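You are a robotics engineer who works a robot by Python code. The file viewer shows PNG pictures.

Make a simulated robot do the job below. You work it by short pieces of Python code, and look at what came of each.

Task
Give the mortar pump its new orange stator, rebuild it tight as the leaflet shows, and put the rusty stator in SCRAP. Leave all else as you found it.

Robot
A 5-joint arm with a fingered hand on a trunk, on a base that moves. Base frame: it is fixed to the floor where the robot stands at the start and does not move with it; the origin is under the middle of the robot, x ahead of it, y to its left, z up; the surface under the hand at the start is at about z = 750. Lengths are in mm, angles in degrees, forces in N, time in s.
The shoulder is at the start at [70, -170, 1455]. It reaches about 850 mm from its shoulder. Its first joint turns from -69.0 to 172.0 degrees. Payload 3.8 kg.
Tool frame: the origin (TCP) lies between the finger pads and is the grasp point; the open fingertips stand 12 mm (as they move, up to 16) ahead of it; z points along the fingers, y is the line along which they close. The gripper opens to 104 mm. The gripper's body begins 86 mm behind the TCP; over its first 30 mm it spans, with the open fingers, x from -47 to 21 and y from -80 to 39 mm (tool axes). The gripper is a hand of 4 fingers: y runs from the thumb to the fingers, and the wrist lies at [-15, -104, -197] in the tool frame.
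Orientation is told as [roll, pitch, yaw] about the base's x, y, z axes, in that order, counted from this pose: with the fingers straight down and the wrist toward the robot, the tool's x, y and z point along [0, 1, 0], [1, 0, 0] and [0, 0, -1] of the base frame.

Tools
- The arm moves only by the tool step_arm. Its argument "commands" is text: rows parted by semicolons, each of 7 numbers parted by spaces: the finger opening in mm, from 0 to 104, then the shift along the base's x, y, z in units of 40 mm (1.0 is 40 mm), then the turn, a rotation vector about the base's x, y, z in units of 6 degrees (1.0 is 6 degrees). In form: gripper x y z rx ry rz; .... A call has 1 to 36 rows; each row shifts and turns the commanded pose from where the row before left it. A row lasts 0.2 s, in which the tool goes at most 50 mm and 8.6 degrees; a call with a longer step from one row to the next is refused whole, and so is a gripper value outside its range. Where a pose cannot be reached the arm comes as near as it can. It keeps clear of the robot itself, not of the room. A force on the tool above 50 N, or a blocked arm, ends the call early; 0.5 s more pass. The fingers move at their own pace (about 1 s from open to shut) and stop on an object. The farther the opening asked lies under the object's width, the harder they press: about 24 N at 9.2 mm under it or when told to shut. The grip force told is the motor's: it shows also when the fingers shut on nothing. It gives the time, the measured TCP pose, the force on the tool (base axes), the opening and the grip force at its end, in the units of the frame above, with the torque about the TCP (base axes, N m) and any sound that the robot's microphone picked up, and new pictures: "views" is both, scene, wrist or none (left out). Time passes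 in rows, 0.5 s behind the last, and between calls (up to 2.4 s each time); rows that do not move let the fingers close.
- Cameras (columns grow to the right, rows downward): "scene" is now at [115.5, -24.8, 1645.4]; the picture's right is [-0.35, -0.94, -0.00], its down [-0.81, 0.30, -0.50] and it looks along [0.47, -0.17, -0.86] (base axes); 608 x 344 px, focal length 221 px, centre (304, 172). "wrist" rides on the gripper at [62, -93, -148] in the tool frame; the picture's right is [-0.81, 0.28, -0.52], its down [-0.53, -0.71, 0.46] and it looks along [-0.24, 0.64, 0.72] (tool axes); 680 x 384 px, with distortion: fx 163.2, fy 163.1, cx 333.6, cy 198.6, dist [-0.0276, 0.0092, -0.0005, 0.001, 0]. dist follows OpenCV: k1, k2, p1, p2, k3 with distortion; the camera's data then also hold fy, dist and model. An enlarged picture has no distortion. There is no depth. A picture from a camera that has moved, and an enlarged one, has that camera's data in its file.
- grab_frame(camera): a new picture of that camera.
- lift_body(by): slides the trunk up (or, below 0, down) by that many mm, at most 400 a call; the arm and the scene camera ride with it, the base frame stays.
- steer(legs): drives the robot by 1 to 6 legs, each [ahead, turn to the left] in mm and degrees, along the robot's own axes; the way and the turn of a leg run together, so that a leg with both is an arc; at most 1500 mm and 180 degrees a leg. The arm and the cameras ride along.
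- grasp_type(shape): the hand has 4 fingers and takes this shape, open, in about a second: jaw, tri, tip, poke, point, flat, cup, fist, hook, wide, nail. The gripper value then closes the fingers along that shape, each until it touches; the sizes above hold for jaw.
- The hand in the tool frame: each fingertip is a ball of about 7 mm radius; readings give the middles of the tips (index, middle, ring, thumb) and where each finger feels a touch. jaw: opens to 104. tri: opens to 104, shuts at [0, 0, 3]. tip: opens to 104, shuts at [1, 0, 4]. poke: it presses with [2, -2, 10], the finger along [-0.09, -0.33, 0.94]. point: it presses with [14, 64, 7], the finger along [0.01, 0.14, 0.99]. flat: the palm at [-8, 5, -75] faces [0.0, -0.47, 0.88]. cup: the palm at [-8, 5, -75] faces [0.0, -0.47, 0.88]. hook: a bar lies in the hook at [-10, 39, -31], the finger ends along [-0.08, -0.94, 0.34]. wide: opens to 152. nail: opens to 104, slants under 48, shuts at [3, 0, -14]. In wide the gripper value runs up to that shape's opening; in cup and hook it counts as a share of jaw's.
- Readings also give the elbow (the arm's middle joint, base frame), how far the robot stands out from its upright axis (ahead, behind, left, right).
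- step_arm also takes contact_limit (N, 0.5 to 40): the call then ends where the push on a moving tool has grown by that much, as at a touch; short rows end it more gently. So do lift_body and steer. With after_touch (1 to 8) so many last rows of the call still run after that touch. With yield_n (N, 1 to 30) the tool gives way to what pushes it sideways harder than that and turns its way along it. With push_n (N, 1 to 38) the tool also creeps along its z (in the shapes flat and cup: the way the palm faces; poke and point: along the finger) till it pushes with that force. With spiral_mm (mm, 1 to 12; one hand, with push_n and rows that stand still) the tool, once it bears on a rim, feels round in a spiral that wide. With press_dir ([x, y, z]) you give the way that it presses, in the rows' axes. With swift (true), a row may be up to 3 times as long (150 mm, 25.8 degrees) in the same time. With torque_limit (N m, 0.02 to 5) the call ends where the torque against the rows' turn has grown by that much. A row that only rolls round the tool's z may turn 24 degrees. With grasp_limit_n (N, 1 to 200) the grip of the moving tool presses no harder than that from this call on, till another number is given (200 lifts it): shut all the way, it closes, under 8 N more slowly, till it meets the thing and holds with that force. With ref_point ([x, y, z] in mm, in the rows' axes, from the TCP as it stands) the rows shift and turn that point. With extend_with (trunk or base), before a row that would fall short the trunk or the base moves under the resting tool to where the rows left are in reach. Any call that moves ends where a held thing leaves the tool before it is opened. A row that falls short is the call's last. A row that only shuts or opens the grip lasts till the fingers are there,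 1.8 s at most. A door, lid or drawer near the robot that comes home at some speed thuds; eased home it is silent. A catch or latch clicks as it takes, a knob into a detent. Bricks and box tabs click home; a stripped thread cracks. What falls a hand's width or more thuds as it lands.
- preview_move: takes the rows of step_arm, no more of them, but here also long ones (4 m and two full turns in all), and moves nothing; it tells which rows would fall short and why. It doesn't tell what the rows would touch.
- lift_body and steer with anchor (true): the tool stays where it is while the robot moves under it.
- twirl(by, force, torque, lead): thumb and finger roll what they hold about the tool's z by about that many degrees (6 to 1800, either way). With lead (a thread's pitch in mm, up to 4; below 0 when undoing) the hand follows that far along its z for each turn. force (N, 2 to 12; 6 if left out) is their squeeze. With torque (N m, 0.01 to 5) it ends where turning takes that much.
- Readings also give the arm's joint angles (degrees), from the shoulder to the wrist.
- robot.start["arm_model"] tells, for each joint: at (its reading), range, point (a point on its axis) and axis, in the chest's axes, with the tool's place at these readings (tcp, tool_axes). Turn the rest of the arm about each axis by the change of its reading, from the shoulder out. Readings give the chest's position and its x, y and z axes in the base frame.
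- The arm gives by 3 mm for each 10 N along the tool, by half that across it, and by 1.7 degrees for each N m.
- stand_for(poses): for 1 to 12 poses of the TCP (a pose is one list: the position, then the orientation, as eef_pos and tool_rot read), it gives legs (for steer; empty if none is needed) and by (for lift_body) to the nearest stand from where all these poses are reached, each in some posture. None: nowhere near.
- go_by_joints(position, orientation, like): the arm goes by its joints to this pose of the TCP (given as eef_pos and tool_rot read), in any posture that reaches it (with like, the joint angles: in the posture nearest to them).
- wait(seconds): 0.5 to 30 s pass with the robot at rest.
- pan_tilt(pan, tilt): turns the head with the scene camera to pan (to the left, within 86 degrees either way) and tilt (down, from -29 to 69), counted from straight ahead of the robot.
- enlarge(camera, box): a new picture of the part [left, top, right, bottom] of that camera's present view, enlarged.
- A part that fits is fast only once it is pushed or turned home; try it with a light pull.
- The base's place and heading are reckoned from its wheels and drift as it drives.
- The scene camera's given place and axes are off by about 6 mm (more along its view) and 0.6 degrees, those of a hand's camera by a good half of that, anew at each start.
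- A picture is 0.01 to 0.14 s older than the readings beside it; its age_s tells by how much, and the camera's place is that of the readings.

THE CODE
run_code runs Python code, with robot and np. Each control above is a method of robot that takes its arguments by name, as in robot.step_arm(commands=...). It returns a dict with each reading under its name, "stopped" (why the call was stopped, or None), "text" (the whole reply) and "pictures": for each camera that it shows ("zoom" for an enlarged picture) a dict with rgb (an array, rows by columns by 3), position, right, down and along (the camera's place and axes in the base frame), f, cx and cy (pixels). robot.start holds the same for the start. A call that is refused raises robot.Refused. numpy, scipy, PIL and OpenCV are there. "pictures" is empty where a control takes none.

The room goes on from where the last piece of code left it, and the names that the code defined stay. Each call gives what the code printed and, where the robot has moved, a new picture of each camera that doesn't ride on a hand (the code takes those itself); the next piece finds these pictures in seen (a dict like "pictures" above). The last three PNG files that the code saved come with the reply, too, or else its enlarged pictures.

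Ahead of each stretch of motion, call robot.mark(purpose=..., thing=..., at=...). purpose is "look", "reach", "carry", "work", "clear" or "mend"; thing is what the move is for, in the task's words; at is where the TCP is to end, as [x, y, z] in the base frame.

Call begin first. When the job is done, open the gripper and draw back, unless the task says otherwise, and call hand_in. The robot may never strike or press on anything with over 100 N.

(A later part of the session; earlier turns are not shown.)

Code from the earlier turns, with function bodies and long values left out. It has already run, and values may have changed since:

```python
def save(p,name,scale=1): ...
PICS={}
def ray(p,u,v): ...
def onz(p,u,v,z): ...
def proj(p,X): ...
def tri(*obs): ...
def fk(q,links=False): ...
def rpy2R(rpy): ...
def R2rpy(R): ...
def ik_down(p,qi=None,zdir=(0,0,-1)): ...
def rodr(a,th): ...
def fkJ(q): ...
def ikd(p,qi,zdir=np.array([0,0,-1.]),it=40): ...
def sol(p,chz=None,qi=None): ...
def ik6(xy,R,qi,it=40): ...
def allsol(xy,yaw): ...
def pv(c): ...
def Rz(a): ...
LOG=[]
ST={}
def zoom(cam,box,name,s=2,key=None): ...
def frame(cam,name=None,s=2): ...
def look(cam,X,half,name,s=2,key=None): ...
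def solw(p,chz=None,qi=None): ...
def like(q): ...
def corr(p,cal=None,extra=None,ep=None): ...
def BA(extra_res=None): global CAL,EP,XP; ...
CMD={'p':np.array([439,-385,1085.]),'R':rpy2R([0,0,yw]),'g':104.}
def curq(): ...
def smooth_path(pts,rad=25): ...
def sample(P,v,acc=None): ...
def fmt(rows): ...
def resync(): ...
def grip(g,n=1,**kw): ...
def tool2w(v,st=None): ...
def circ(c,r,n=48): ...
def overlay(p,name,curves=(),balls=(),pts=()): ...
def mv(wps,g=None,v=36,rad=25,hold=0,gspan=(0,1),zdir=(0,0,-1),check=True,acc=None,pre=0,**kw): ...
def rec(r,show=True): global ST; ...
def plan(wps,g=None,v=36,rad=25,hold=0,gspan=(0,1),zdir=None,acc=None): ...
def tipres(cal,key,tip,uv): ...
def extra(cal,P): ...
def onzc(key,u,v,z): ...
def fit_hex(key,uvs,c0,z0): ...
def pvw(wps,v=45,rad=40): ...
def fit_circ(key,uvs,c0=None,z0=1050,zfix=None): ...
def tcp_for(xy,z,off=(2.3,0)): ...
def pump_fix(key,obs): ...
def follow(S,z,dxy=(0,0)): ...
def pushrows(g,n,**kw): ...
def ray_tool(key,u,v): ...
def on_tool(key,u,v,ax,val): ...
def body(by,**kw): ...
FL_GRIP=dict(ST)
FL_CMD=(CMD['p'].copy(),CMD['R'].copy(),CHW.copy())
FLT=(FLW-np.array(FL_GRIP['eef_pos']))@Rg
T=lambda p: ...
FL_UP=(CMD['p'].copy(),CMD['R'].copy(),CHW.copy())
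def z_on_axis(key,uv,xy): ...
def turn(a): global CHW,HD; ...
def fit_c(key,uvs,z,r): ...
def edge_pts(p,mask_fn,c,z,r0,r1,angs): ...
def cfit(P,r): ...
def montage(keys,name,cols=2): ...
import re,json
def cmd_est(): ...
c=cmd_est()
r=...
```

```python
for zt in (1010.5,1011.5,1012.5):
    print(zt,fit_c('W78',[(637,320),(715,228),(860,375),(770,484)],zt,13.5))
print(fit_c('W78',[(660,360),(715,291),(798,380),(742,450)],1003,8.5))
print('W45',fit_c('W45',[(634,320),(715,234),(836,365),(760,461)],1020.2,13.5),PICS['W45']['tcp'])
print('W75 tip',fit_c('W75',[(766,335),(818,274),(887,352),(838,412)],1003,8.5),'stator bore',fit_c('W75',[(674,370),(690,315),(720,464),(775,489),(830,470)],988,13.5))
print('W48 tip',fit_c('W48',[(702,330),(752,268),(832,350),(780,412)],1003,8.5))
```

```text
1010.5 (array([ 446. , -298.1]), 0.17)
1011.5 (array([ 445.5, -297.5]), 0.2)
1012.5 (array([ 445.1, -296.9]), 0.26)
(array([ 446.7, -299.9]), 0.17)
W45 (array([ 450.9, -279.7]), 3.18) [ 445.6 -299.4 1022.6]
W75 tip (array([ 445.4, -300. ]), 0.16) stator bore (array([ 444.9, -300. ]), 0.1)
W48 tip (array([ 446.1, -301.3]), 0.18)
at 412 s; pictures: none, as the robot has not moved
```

```python
robot.mark(purpose='carry',thing='upper gasket',at=[446.2,-302,994.5])
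r=mv([[446.2,-302.0,1010],[446.2,-302.0,992.5]],v=4,rad=2,acc=4,contact_limit=2.5)
p=look('wrist',[446,-295,992],70,'a.png',2,'W79')
```

```text
pos [445.4, -302.2, 994.9] rot [0.1, 0.4, -21.8] F [0.9, 0.7, 1.7] M [0.0, 0.02, 0.01] w 46.2 g 4.1 chz 1482.7 STOP: stopped in row 6: the force on the tool changed by as much as was asked; the commanded pose now lies on the row's line, as far along as the tool got {'touch': [[7.5, 24.4, 4.2], [-5.6, 23.0, 4.2], None, [0.9, -28.0, 2.5]]}
at 414 s; pictures: scene, a.png
```

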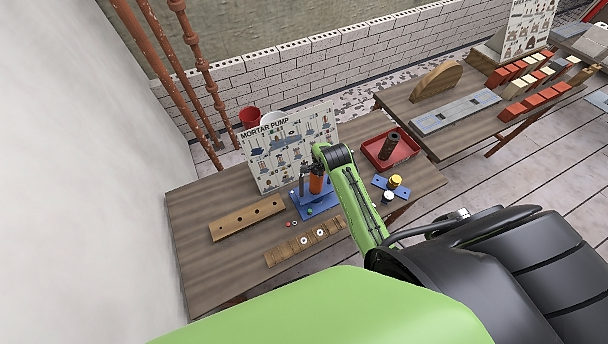

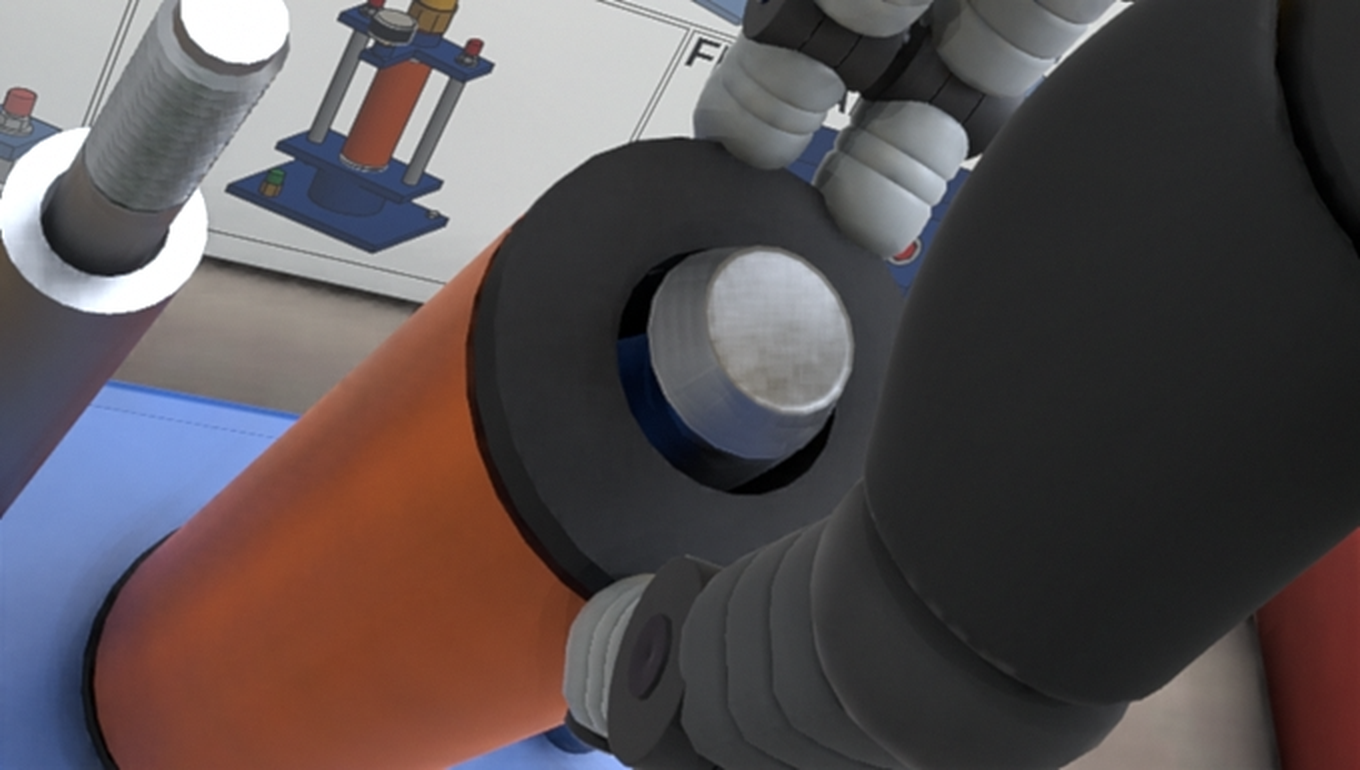

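```python
print(fit_c('W79',[(618,345),(640,275),(690,476),(750,494),(810,467)],992,13.5),fit_c('W79',[(708,310),(765,249),(853,345),(800,413)],1003,8.5))
print(FL_GRIP['text'] if isinstance(FL_GRIP,dict) else FL_GRIP);print(FL_CMD);print(FL_UP['text'] if isinstance(FL_UP,dict) else FL_UP);print(FLT)
for l in LOG:
    if 270<l['time_s']<321: print(l['time_s'],l['eef_pos'],l['tool_rot'],l['wrist_force'],l['moment'],l['width'],l['grip_force'],l['chest position'][2],(l['stopped'] or '')[:30])
montage(['W37','W38','W39','W40','W41','W42'],'a.png')
save(PICS['S11'],'b.png',2)
p=look('scene',[308,-623,790],150,'c.png',2,'S79')
```

```text
(array([ 446.7, -299.7]), 0.15) (array([ 447. , -299.5]), 0.23)
time_s: 289.1
eef_pos: [445.0, -299.4, 1043.9]
tool_rot: [-0.1, 0.1, -24.8]
wrist_force: [0.4, -0.4, 0.0]
mean force: [-0.24, -0.06, 0.22]
moment: [0.02, -0.01, -0.03]
width: 37.7
grip_force: 24.0
shape: tri
fingertips: [[9.3, 27.0, 4.0], [-9.0, 27.0, 5.1], [-25.0, -7.2, -60.7], [0.4, -28.8, 3.7]]
touch: [[8.4, 22.8, 3.9], [-6.7, 22.4, 4.4], -, [0.1, -25.0, 3.0]]
joint angles: [9.3, 9.9, 0.0, 121.9, 0.0, -95.6, 16.5]
elbow: [111.6, -250.8, 1078.9]
joints allow a turn about the tool's z of: [0.0, 0.0]
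trunk travel left (down, up): [-854.0, 86.0]
robot x, y, heading: [0.4, -2.1, -10.1]
stands out: [551.0, 272.0, 309.0, 309.0]
chest position: [-0.0, -0.6, 1404.7]
chest axes: [[0.9851, -0.1718, 0.0001], [0.1718, 0.9851, 0.0001], [-0.0001, -0.0001, 1.0]]
head pan, tilt: [-20.4, 59.9]
(array([ 444.8, -299.8, 1043. ]), array([[ 0.4,  0.9, -0. ],
       [ 0.9, -0.4,  0. ],
       [ 0. , -0. , -1. ]]), array([   0.6,   -0.5, 1401.8]))
(array([ 443.5, -298. , 1105. ]), array([[ 0.4,  0.9,  0. ],
       [ 0.9, -0.4,  0. ],
       [ 0. ,  0. , -1. ]]), array([   0.6,   -0.5, 1463.8]))
[[ 89.1  -3.9  50.1]
 [ 68.9 -55.4  50.2]
 [  3.7 -30.   50.2]
 [-22.6 -97.3  50.4]
 [-50.6 -86.4  50.4]
 [-24.2 -19.   50.3]
 [-89.4   6.5  50.3]
 [-69.2  58.1  50.2]]
272.1 [294.5, -234.3, 759.9] [0.0, -0.1, -12.4] [0.1, -0.2, 0.1] [-0.03, -0.03, 0.01] 17.2 5.4 1485.8 
273.8 [294.2, -234.4, 751.4] [0.0, -0.1, -12.4] [0.1, 0.3, 1.1] [0.0, 0.0, -0.01] 17.6 4.6 1485.8 stopped in row 6: the force on
275.3 [294.4, -234.6, 751.2] [0.0, -0.1, -12.4] [0.0, 0.1, -0.8] [0.01, 0.02, 0.03] 35.5 0.2 1485.8 
278.7 [448.2, -300.9, 1126.9] [-0.2, 0.2, -24.7] [0.5, 0.5, 0.6] [0.0, -0.01, -0.07] 35.5 0.0 1485.8 
279.6 [448.0, -300.8, 1126.8] [-0.1, 0.1, -24.8] [-0.1, 0.4, -0.1] [0.01, 0.01, -0.01] 94.0 0.1 1485.8 
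281.5 [448.0, -300.8, 1126.8] [-0.1, 0.1, -24.8] [-0.9, -0.4, -0.5] [-0.02, 0.0, 0.01] 56.2 0.0 1485.8 
282.2 [446.2, -299.4, 1127.5] [-0.1, 0.1, -24.8] [-0.9, 0.8, -0.8] [0.01, -0.03, 0.0] 52.5 0.0 1485.8 
287.9 [445.3, -299.5, 1044.3] [0.0, 0.1, -24.9] [0.6, -0.7, -0.6] [0.01, -0.01, 0.01] 52.4 0.1 1404.7 
289.1 [445.0, -299.4, 1043.9] [-0.1, 0.1, -24.8] [0.4, -0.4, 0.0] [0.02, -0.01, -0.03] 37.7 24.0 1404.7 
290.4 [447.0, -302.2, 1047.8] [-0.1, 0.2, -24.8] [-1.2, 0.3, -16.6] [-0.03, -0.1, 0.07] 35.6 23.4 1410.0 
290.9 [447.2, -302.2, 1048.2] [-0.1, 0.1, -24.8] [-2.2, 0.3, -16.1] [-0.04, -0.07, 0.03] 35.5 23.9 1410.1 
291.4 [446.4, -301.0, 1048.3] [0.1, 0.0, -24.8] [-0.4, -2.3, -15.3] [-0.06, -0.17, 0.01] 35.5 24.1 1410.1 
295.4 [445.1, -300.3, 1103.7] [0.0, 0.0, -24.8] [0.2, -0.4, -14.4] [-0.06, -0.2, 0.02] 35.3 24.0 1461.6 
295.9 [445.2, -300.1, 1103.8] [0.1, 0.0, -24.8] [0.8, -0.5, -15.6] [-0.03, -0.18, -0.02] 35.3 23.5 1461.6 
300.8 [304.9, -624.7, 868.0] [-0.4, -0.2, -81.1] [0.1, -0.9, -14.8] [-0.18, -0.01, -0.03] 35.3 23.9 1462.1 
305.6 [308.5, -623.3, 805.6] [-0.6, 0.1, -81.2] [0.1, -1.3, -10.5] [0.14, 0.05, 0.02] 35.3 24.2 1398.2 the force on the tool changed 
306.1 [308.2, -623.6, 805.6] [-0.6, 0.0, -81.2] [1.0, 0.4, -8.7] [0.16, 0.06, 0.04] 35.3 23.7 1398.2 
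306.6 [308.2, -623.5, 805.1] [-0.5, 0.0, -81.2] [-0.5, -1.7, -2.7] [0.12, 0.07, 0.01] 35.3 23.5 1399.2 
307.1 [308.0, -623.9, 805.3] [-0.5, 0.1, -81.2] [-0.2, -2.3, 0.1] [0.14, 0.04, 0.0] 35.3 23.9 1399.1 
310.0 [307.2, -620.7, 807.3] [-0.9, 0.2, -81.3] [-1.0, 0.6, -0.3] [-0.01, -0.02, -0.02] 54.5 0.0 1399.1 
311.6 [307.2, -620.5, 893.2] [-0.9, 0.2, -81.3] [0.2, 0.1, 0.8] [-0.03, 0.0, 0.01] 54.2 0.0 1482.1 
315.5 [445.7, -300.6, 1018.5] [0.1, -0.3, -22.0] [-0.6, 0.1, -0.2] [0.01, 0.0, 0.02] 65.8 0.1 1482.8 
317.0 [445.8, -300.0, 994.4] [0.2, -0.2, -21.5] [-0.5, -0.5, -1.0] [-0.01, 0.0, -0.03] 65.8 0.1 1482.8 
318.7 [445.5, -300.5, 994.4] [0.2, -0.3, -21.5] [1.2, -0.5, 0.2] [0.03, 0.03, -0.01] 47.4 3.7 1482.8 
320.5 [445.6, -299.4, 1022.6] [-0.1, -0.3, -21.7] [-0.5, -0.1, 0.8] [-0.02, 0.01, -0.01] 47.1 4.1 1482.8
at 414 s; pictures: a.png, b.png, c.png
```

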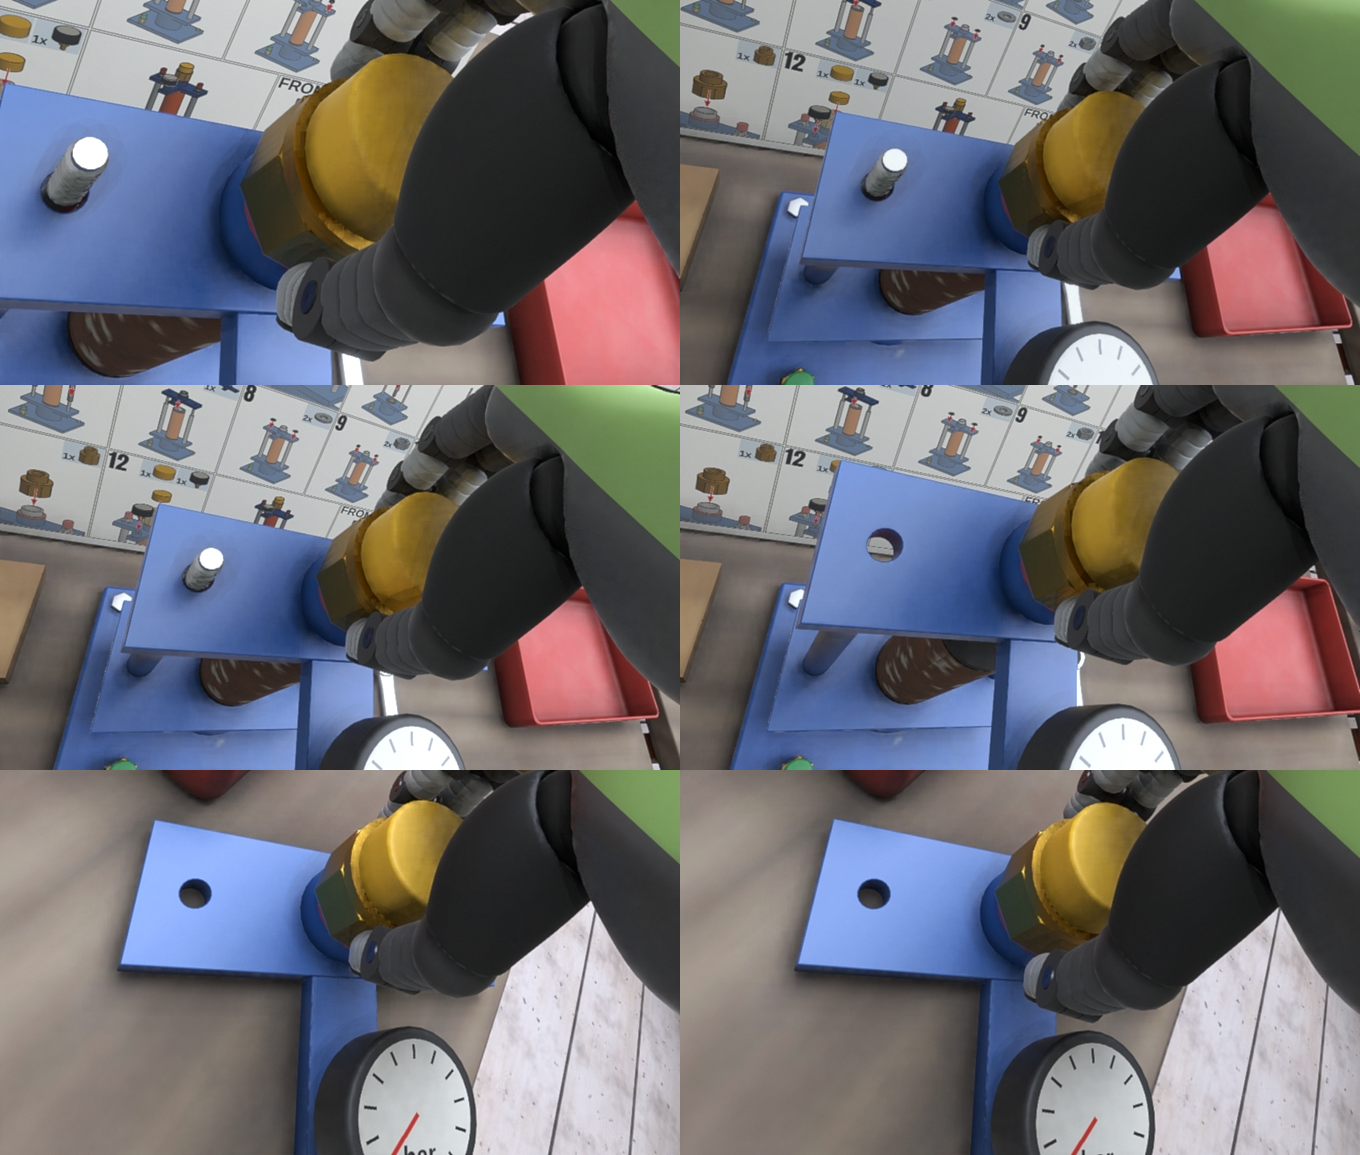

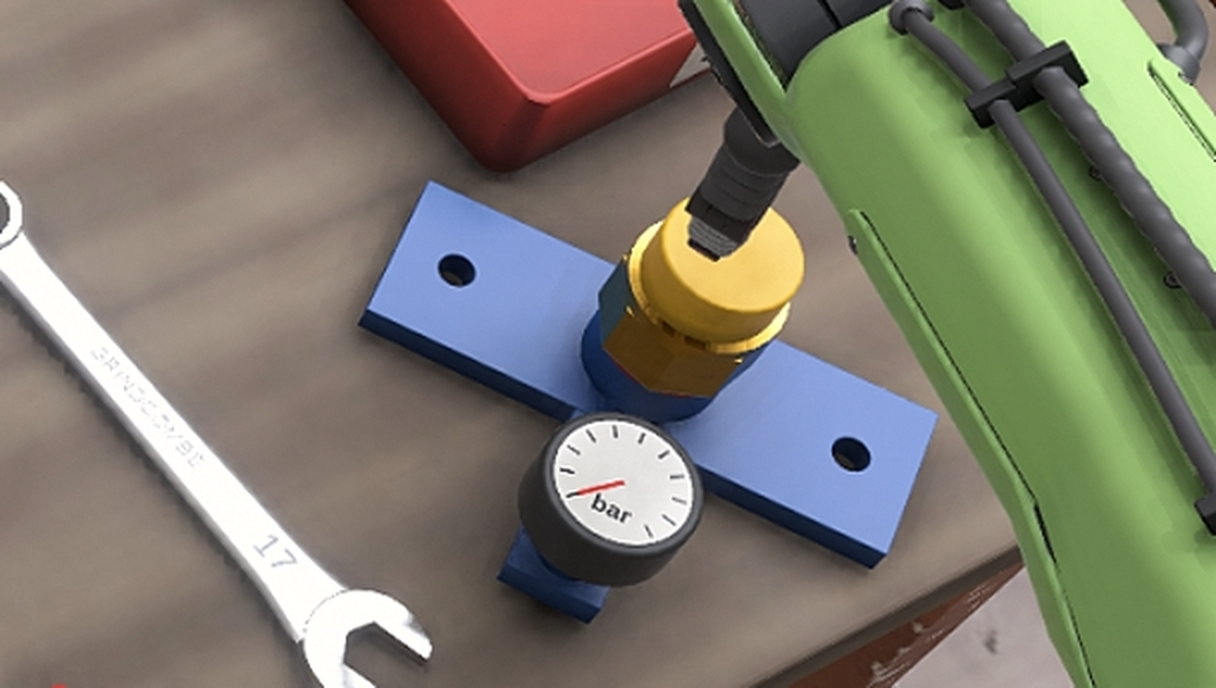

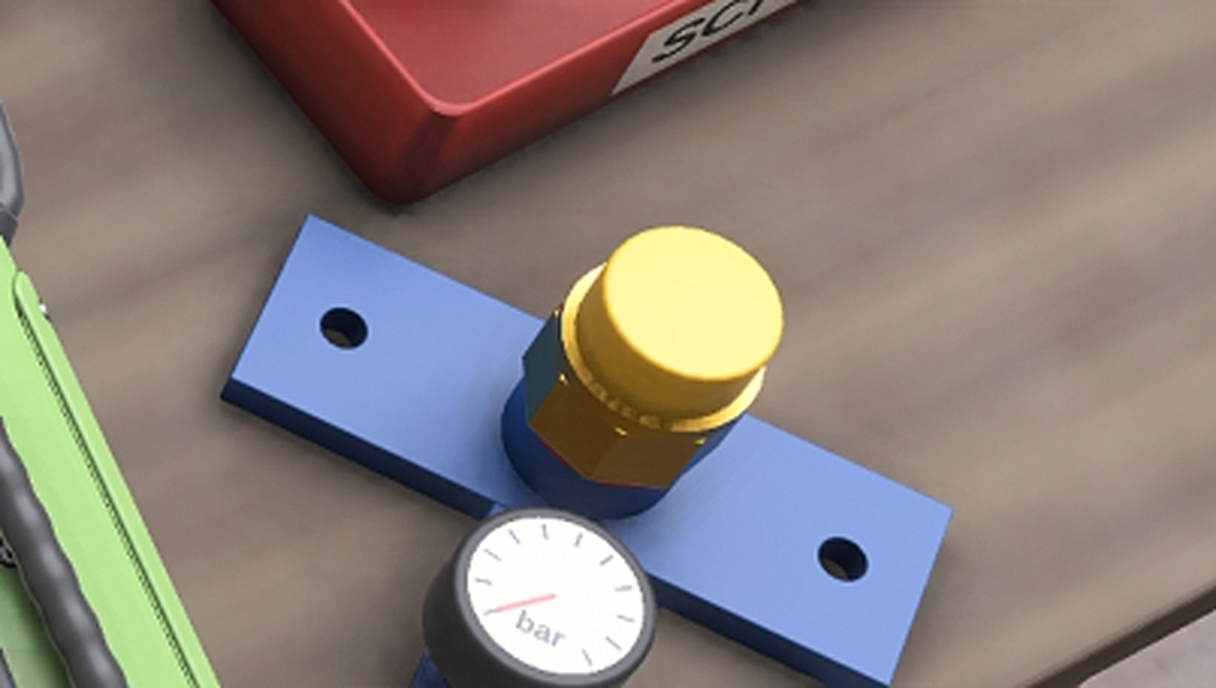

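```python
robot.mark(purpose='clear',thing='upper gasket',at=[445.4,-302,1050])
r=grip(62,1)
c=cmd_est();print(c,CMD['p'])
robot.mark(purpose='reach',thing='flange',at=[308,-623,805])
r=mv([[445.5,-302,1062],[425,-480,1060],[335,-605,950],[307.6,-622.6,900],[307.6,-622.6,889]],g=53,gspan=(0.4,0.9),v=34,rad=45)
p=look('wrist',[308,-623,790],170,'a.png',2,'W80')
p=look('scene',[308,-623,790],150,'b.png',2,'S80')
p=look('scene',[446,-300,990],100,'c.png',2,'S81')
```

```text
pos [445.3, -302.4, 994.4] rot [0.1, 0.4, -21.8] F [0.0, -0.2, 1.4] M [-0.03, -0.03, 0.01] w 63.0 g 0.1 chz 1482.7   {'mean force': [-0.04, -0.06, 0.45]}
   tips [[9.5, 38.3, 4.3], [-8.8, 38.5, 4.5], [-25.3, -7.0, -55.4], [0.4, -38.4, 2.7]]
[ 445.9 -302.5  994. ] [ 446.2 -302.   994.9]
pos [306.8, -623.6, 889.6] rot [0.1, -0.1, -80.8] F [-0.3, -0.1, 1.0] M [-0.01, -0.01, -0.02] w 54.4 g 0.2 chz 1482.7   
   rows 17 err [-0.8 -1.   0.6] [ 0.1 -0.1 -0.3]
at 420 s; pictures: scene, a.png, b.png, c.png
```

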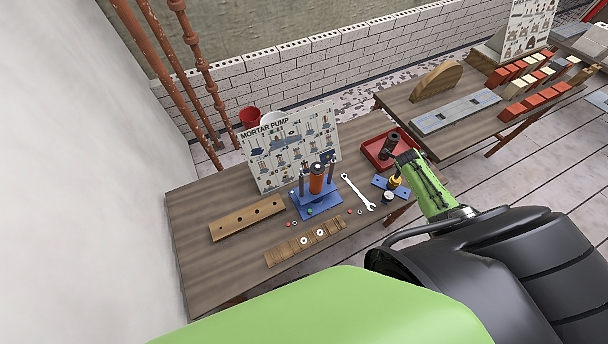

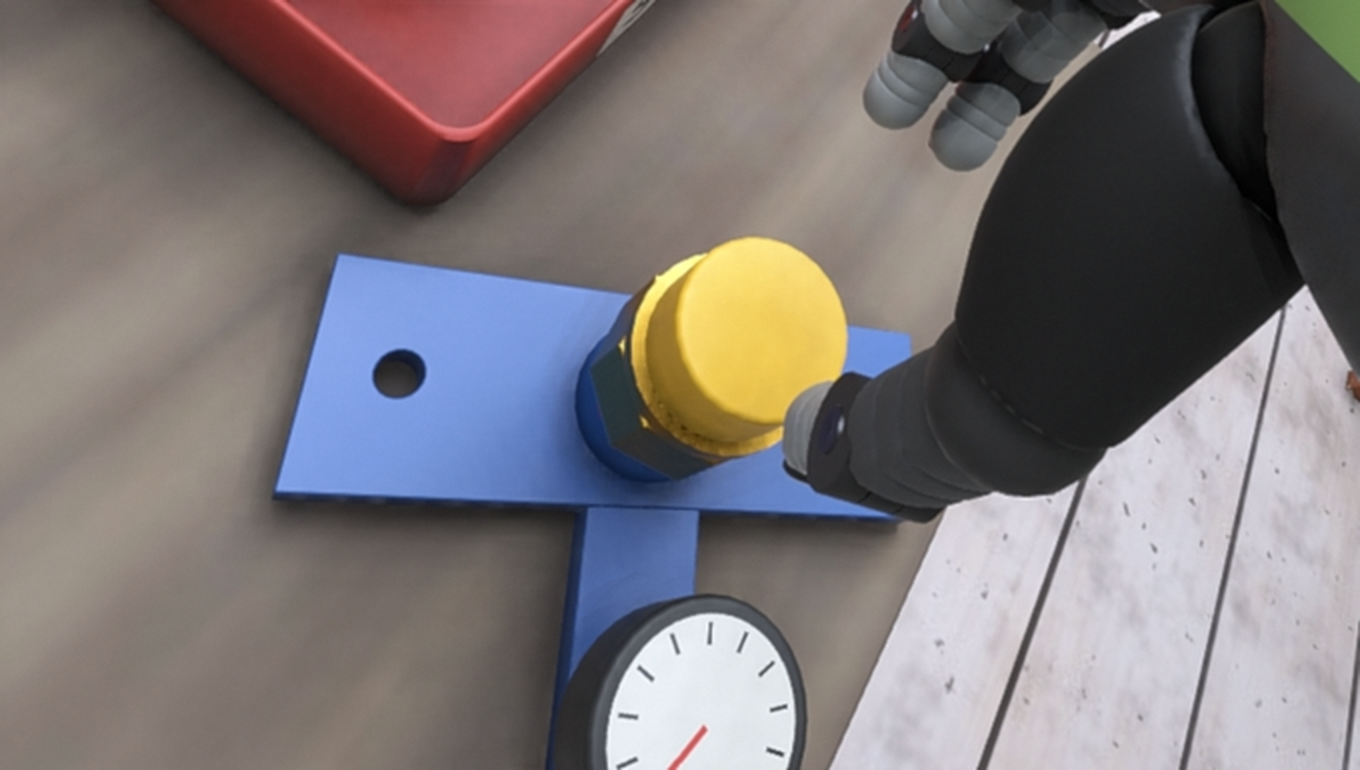

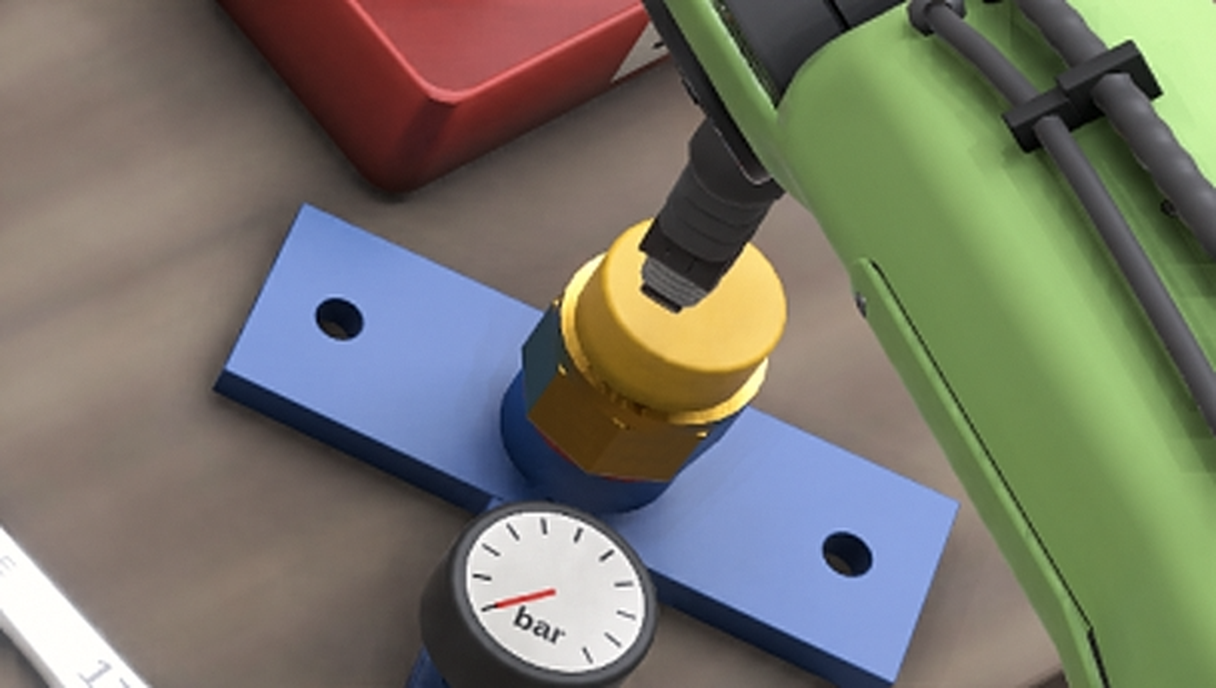

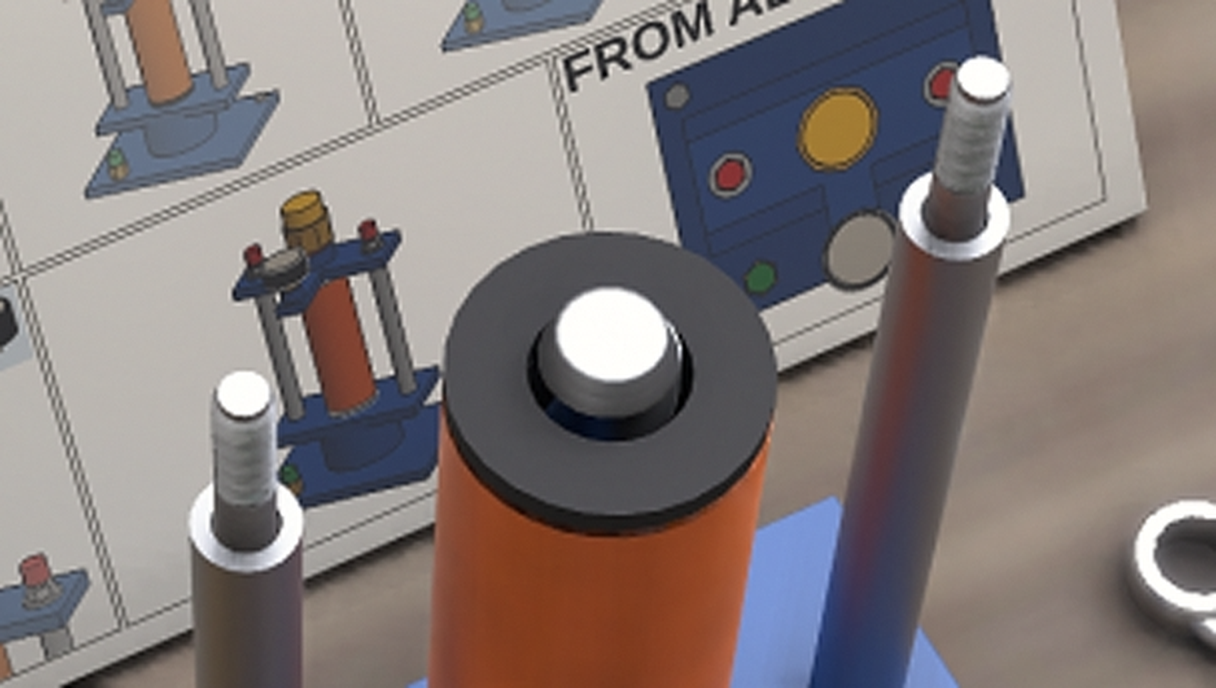

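```python
print(XP)
def rigid2(A,B):
    A=np.array(A);B=np.array(B);a=A-A.mean(0);b=B-B.mean(0)
    th=np.arctan2((a[:,0]*b[:,1]-a[:,1]*b[:,0]).sum(),(a*b).sum());R=np.array([[np.cos(th),-np.sin(th)],[np.sin(th),np.cos(th)]])
    t=B.mean(0)-R@A.mean(0);return np.degrees(th),t,np.abs(A@R.T+t-B).max(),np.sqrt((b**2).sum()/(a**2).sum())
FM={'farL':(27.7,85),'nearL':(-27.7,85),'farR':(27.7,-85),'nearR':(-27.7,-85),'holeL':(0,65),'holeR':(0,-65),'tabL':(-27.7,15),'tabR':(-27.7,-15)}
def flpose(key,pts,z):
    B=[onzc(key,*uv,z)[:2] for n,uv in pts.items()];A=[FM[n] for n in pts]
    return rigid2(A,B)
for z in (760,762,764):
    print(z,flpose('W80',{'farL':(339,254),'nearL':(275,492),'farR':(909,334),'holeL':(399,373),'tabL':(586,506),'tabR':(698,510)},z))
    print('  S',flpose('S80',{'farL':(305,204),'nearL':(224,372),'farR':(959,504),'holeL':(339,319),'holeR':(847,554)},z))
print('cap',fit_c('W80',[(676,322),(755,237),(848,345),(770,424)],836.3,20.5))
print(PICS['W80']['tcp'],PICS['W80']['rot'])
```

```text
{'bNL': array([ 366.8, -196.1,  760.3]), 'bNR': array([ 355.5, -393.9,  760.3]), 'boltL': array([ 504.6, -217.1,  769.8]), 'boltR': array([ 496.2, -387.6,  766. ]), 'capL': array([ 449.9, -235.3, 1034.8]), 'capR': array([ 442.1, -365. , 1034.8]), 'farL': array([ 478.6, -216.9, 1003.7]), 'farR': array([ 469. , -386.6, 1003.7]), 'gauge': array([ 370.8, -296. , 1053.5]), 'green': array([ 382.6, -236. ,  793.9]), 'inL': array([ 418.8, -283.9, 1003.7]), 'inR': array([ 417. , -313.6, 1003.7]), 'mFL': array([ 491.5, -217.2,  821.4]), 'mNL': array([ 408.6, -213. ,  821.8]), 'mNR': array([ 398.7, -381.8,  821.8]), 'nearL': array([ 422.9, -214. , 1003.7]), 'nearR': array([ 413.6, -383.6, 1003.7]), 'ring': array([ 457.6, -470.2,  762.3]), 'tabL': array([ 356.8, -280.4, 1003.7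]), 'tabR': array([ 356.1, -310. , 1003.6]), 'yellow': array([ 443.2, -298.1, 1081.6])}
760 (np.float64(-60.06890262922671), array([ 307.6, -622.5]), np.float64(1.109813678241835), np.float64(1.0103617077132592))
  S (np.float64(-59.83911753618274), array([ 307. , -625.2]), np.float64(0.7675369202677302), np.float64(1.0038896404593995))
762 (np.float64(-60.068902629226706), array([ 307.8, -621.9]), np.float64(0.5395772428184955), np.float64(1.0030490743168399))
  S (np.float64(-59.839117536182755), array([ 306.5, -623.9]), np.float64(0.6268285949597612), np.float64(1.0016711746198428))
764 (np.float64(-60.06890262922671), array([ 308. , -621.3]), np.float64(0.6328308927739101), np.float64(0.9957364409204206))
  S (np.float64(-59.83911753618274), array([ 306. , -622.7]), np.float64(0.4861202696516784), np.float64(0.9994527087802859))
cap (array([ 308.2, -621.7]), 0.38)
[ 306.8 -623.6  889.6] [  0.1  -0.1 -80.8]
at 420 s; pictures: none, as the robot has not moved
```

```python
robot.mark(purpose='reach',thing='flange',at=[308,-622.2,802.5])
r=mv([CMD['p']+[1.1,1.4,0]],v=3,acc=3)
r=body(-86.5,contact_limit=6)
p=look('wrist',[308,-623,790],130,'a.png',2,'W82')
print(cmd_est(),CMD['p'])
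```

```text
pos [307.8, -622.4, 887.6] rot [0.1, 0.0, -80.3] F [0.2, -0.5, -0.2] M [0.01, -0.01, 0.03] w 54.4 g 0.0 chz 1482.7   
   rows 1 err [-0.9 -1.2 -1.4] [ 0.1  0.  -0.3]
pos [309.1, -622.0, 801.8] rot [0.1, 0.0, -80.3] F [0.2, -0.4, -0.3] M [-0.03, 0.02, -0.04] w 54.4 g 0.2 chz 1397.1   
   chest model 1398.5 travel [-849.0, 91.0] err [ 0.4 -0.8 -0.7]
[ 309.4 -621.7  800.8] [ 308.7 -621.2  802.5]
at 427 s; pictures: scene, a.png
```

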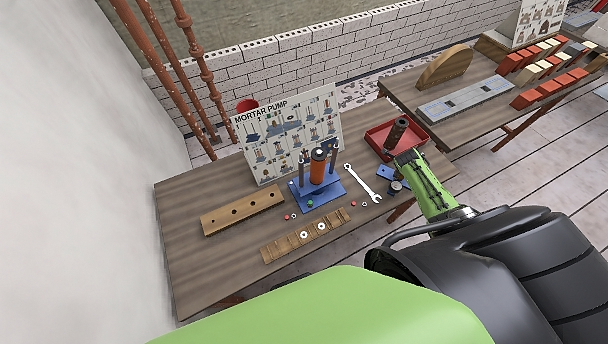

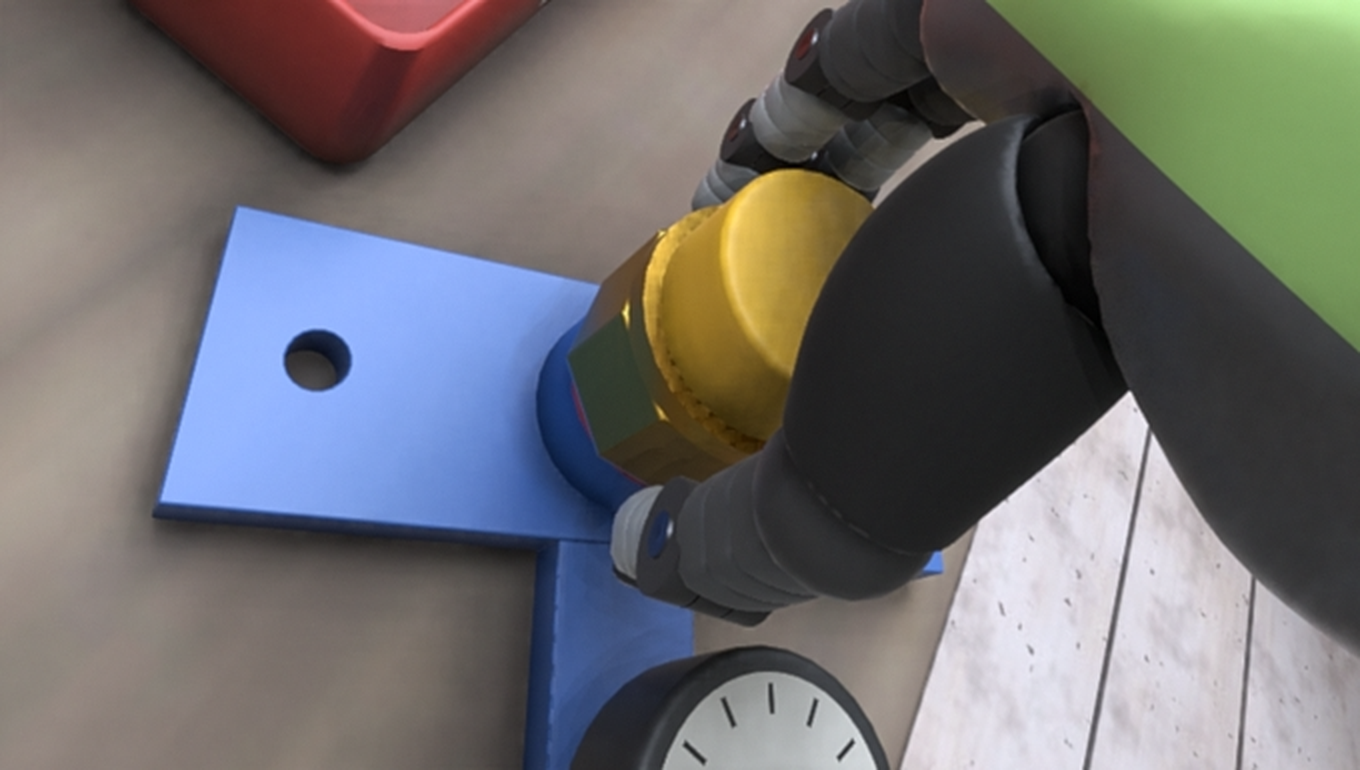

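```python
def fl_tool(key,pts):
    best=None
    for z in np.arange(34,52,0.1):
        B=np.array([on_tool(key,*uv,2,z) for uv in pts.values()])
        B2=np.c_[B[:,1],B[:,0]]  # as a top view: (tool y, tool x)
        th,t,e,s=rigid2([FM[n] for n in pts],B2)
        if best is None or abs(s-1)<best[0]: best=(abs(s-1),z,th,t[::-1],e)
    return 'z %.1f relyaw %.2f centre(tool x,y) %s res %.2f'%best[1:]
print(fl_tool('W82',{'farL':(238,206),'nearL':(160,501),'nearR':(943,571),'holeL':(318,360),'tabL':(558,539)}))
save(PICS['W38'],'b.png',2);save(PICS['W40'],'c.png',2)
```

```text
z 38.6 relyaw 20.35 centre(tool x,y) [-2.8  1.4] res 0.34
at 427 s; pictures: b.png, c.png
```

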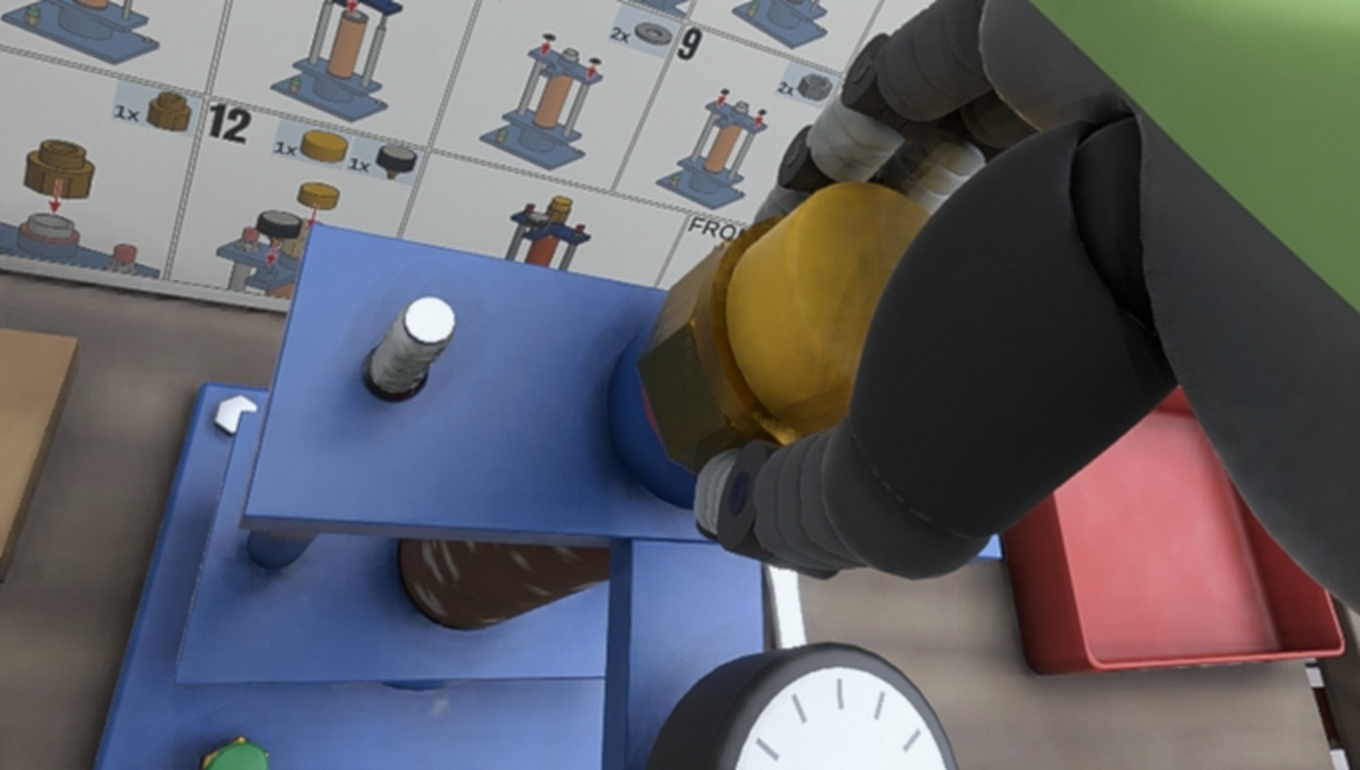

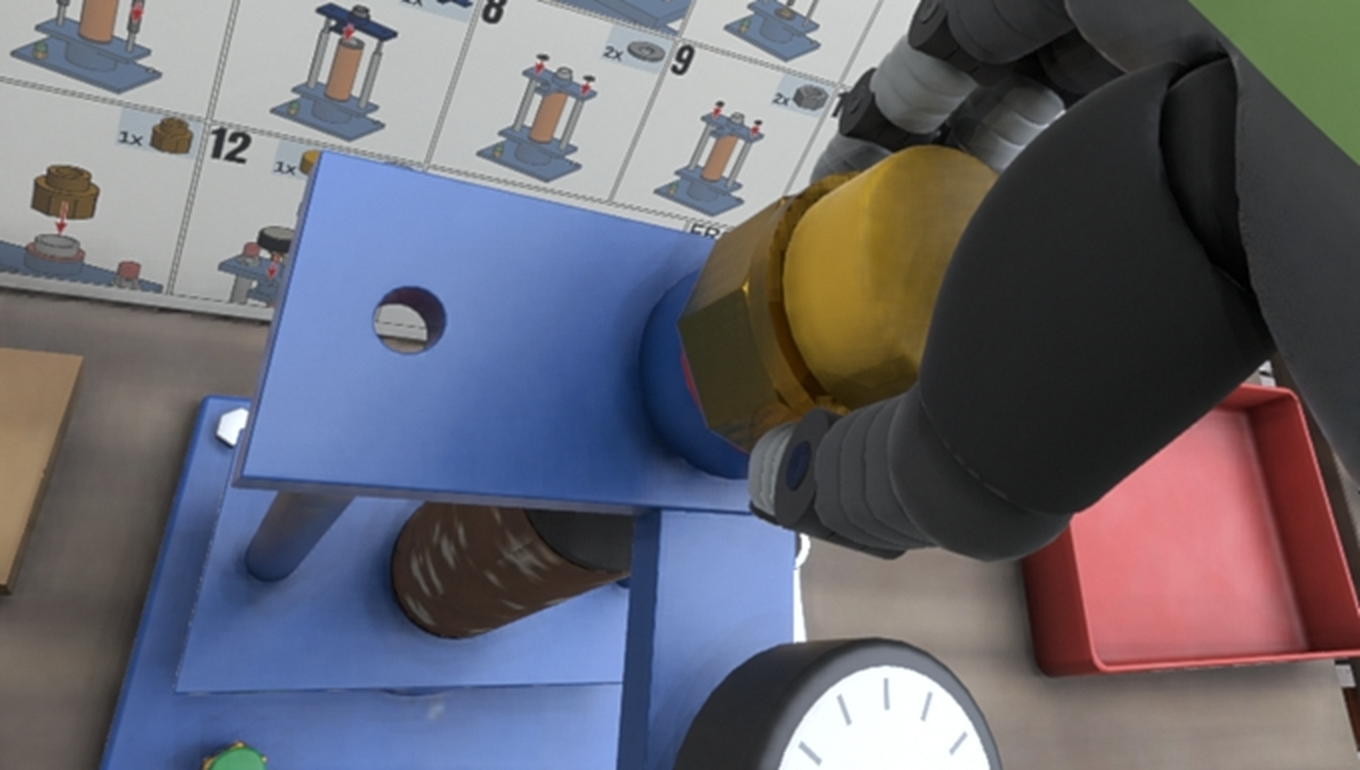

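```python
print('W38',fl_tool('W38',{'farL':(313,222),'nearL':(246,515),'nearR':(1002,558),'holeL':(396,371),'tabL':(632,539)}))
print('W40',fl_tool('W40',{'farL':(321,152),'nearL':(243,477),'holeL':(410,320),'tabL':(661,509)}))
```

```text
W38 z 51.9 relyaw 23.01 centre(tool x,y) [29.2 13.1] res 27.04
W40 z 51.9 relyaw 21.48 centre(tool x,y) [23.6 11.3] res 9.23
at 427 s; pictures: none, as the robot has not moved
```

```python
for k in ('W38','W40','W45','W47'): print(k,PICS[k]['s']);PICS[k]['s']=2
print('W38',fl_tool('W38',{'farL':(313,222),'nearL':(246,515),'nearR':(1002,558),'holeL':(396,371),'tabL':(632,539)}))
print('W40',fl_tool('W40',{'farL':(321,152),'nearL':(243,477),'holeL':(410,320),'tabL':(661,509)}))
```

```text
W38 2.5
W40 2.5
W45 2.5
W47 2
W38 z 39.4 relyaw 21.56 centre(tool x,y) [-0.   2.3] res 0.41
W40 z 36.2 relyaw 20.48 centre(tool x,y) [3.5 0.3] res 1.27
at 427 s; pictures: none, as the robot has not moved
```

```python
r=mv([CMD['p']+[-2.5,-0.2,0.6]],v=3,acc=3)
r=grip(0,1,grasp_limit_n=200)
p=look('wrist',[308,-623,790],130,'a.png',2,'W83')
```

```text
pos [306.3, -623.8, 802.1] rot [0.1, -0.2, -80.8] F [-0.1, 0.2, 0.6] M [-0.01, 0.02, -0.01] w 54.4 g 0.0 chz 1397.1   
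   rows 1 err [ 0.1 -2.4 -1. ] [ 0.1 -0.2 -0.1]
pos [305.9, -623.3, 801.6] rot [0.0, -0.1, -80.8] F [-1.2, -0.6, -0.5] M [-0.01, -0.02, -0.03] w 39.1 g 18.9 chz 1397.1   {'mean force': [0.12, -0.41, 0.06], 'touch': [[8.5, 25.0, 4.4], [-7.4, 24.0, 4.1], None, [0.5, -22.6, 3.1]]}
   tips [[7.9, 29.4, 3.9], [-8.6, 27.3, 4.6], [-24.9, -6.9, -60.0], [0.2, -27.6, 3.0]]
at 429 s; pictures: scene, a.png
```

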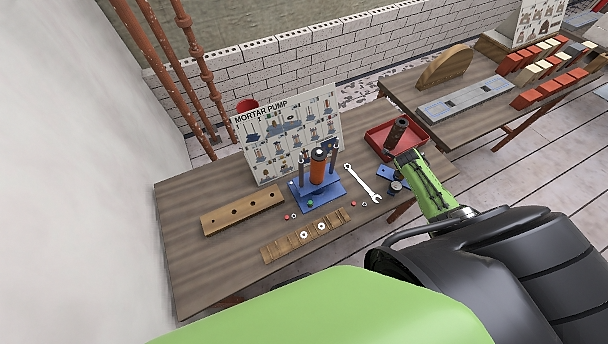

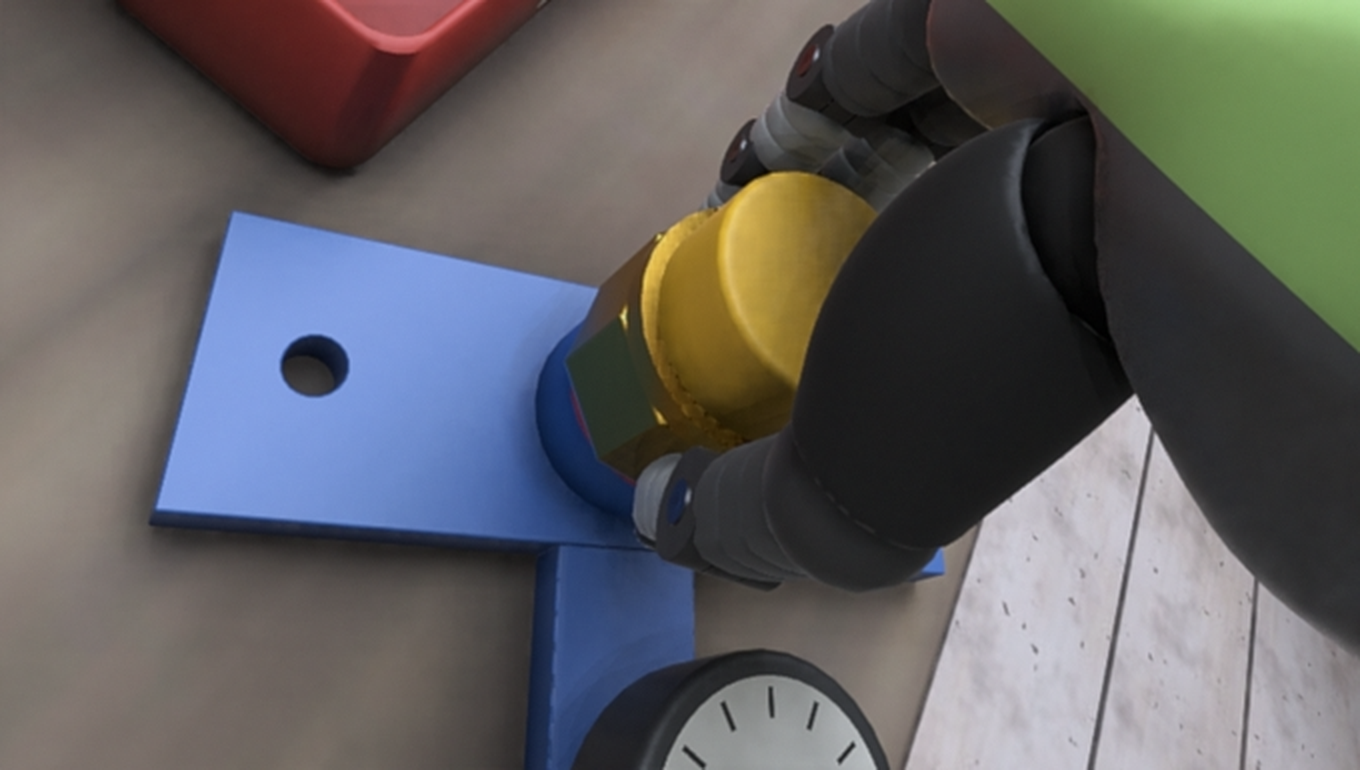

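```python
print(fl_tool('W83',{'farL':(233,211),'nearL':(156,508),'nearR':(944,573),'holeL':(314,366),'tabL':(558,545)}))
robot.mark(purpose='carry',thing='flange',at=[445,-299.5,1046])
r=grip(0,1)
r=body(65)
p=look('wrist',np.array(ST['eef_pos'])-[0,0,15],130,'a.png',2,'W84')
```

```text
z 38.6 relyaw 20.66 centre(tool x,y) [1.6 0.4] res 0.45
pos [305.9, -623.6, 801.7] rot [0.1, 0.0, -80.9] F [-0.3, -1.3, 0.9] M [-0.02, 0.0, -0.02] w 38.8 g 16.4 chz 1397.1   {'mean force': [-0.75, -1.02, 0.2], 'touch': [[7.9, 23.8, 4.7], [-7.1, 22.6, 3.8], None, [0.6, -22.9, 2.9]]}
   tips [[9.0, 28.2, 4.3], [-8.6, 27.3, 4.6], [-24.9, -5.3, -66.1], [0.2, -27.6, 3.0]]
pos [305.7, -620.9, 866.7] rot [0.1, 0.0, -80.8] F [-0.1, -0.3, 0.5] M [-0.02, 0.05, 0.02] w 28.7 g 16.4 chz 1461.9   {'touch': [[8.8, 21.3, 4.4], [-5.5, 18.4, 9.2], None, [0.0, -18.0, 1.8]], 'heard': 'pop'}
   chest model 1463.5 travel [-914.0, 26.0] err [-0.5  0.5 -1.4]
at 431 s; pictures: scene, a.png
```

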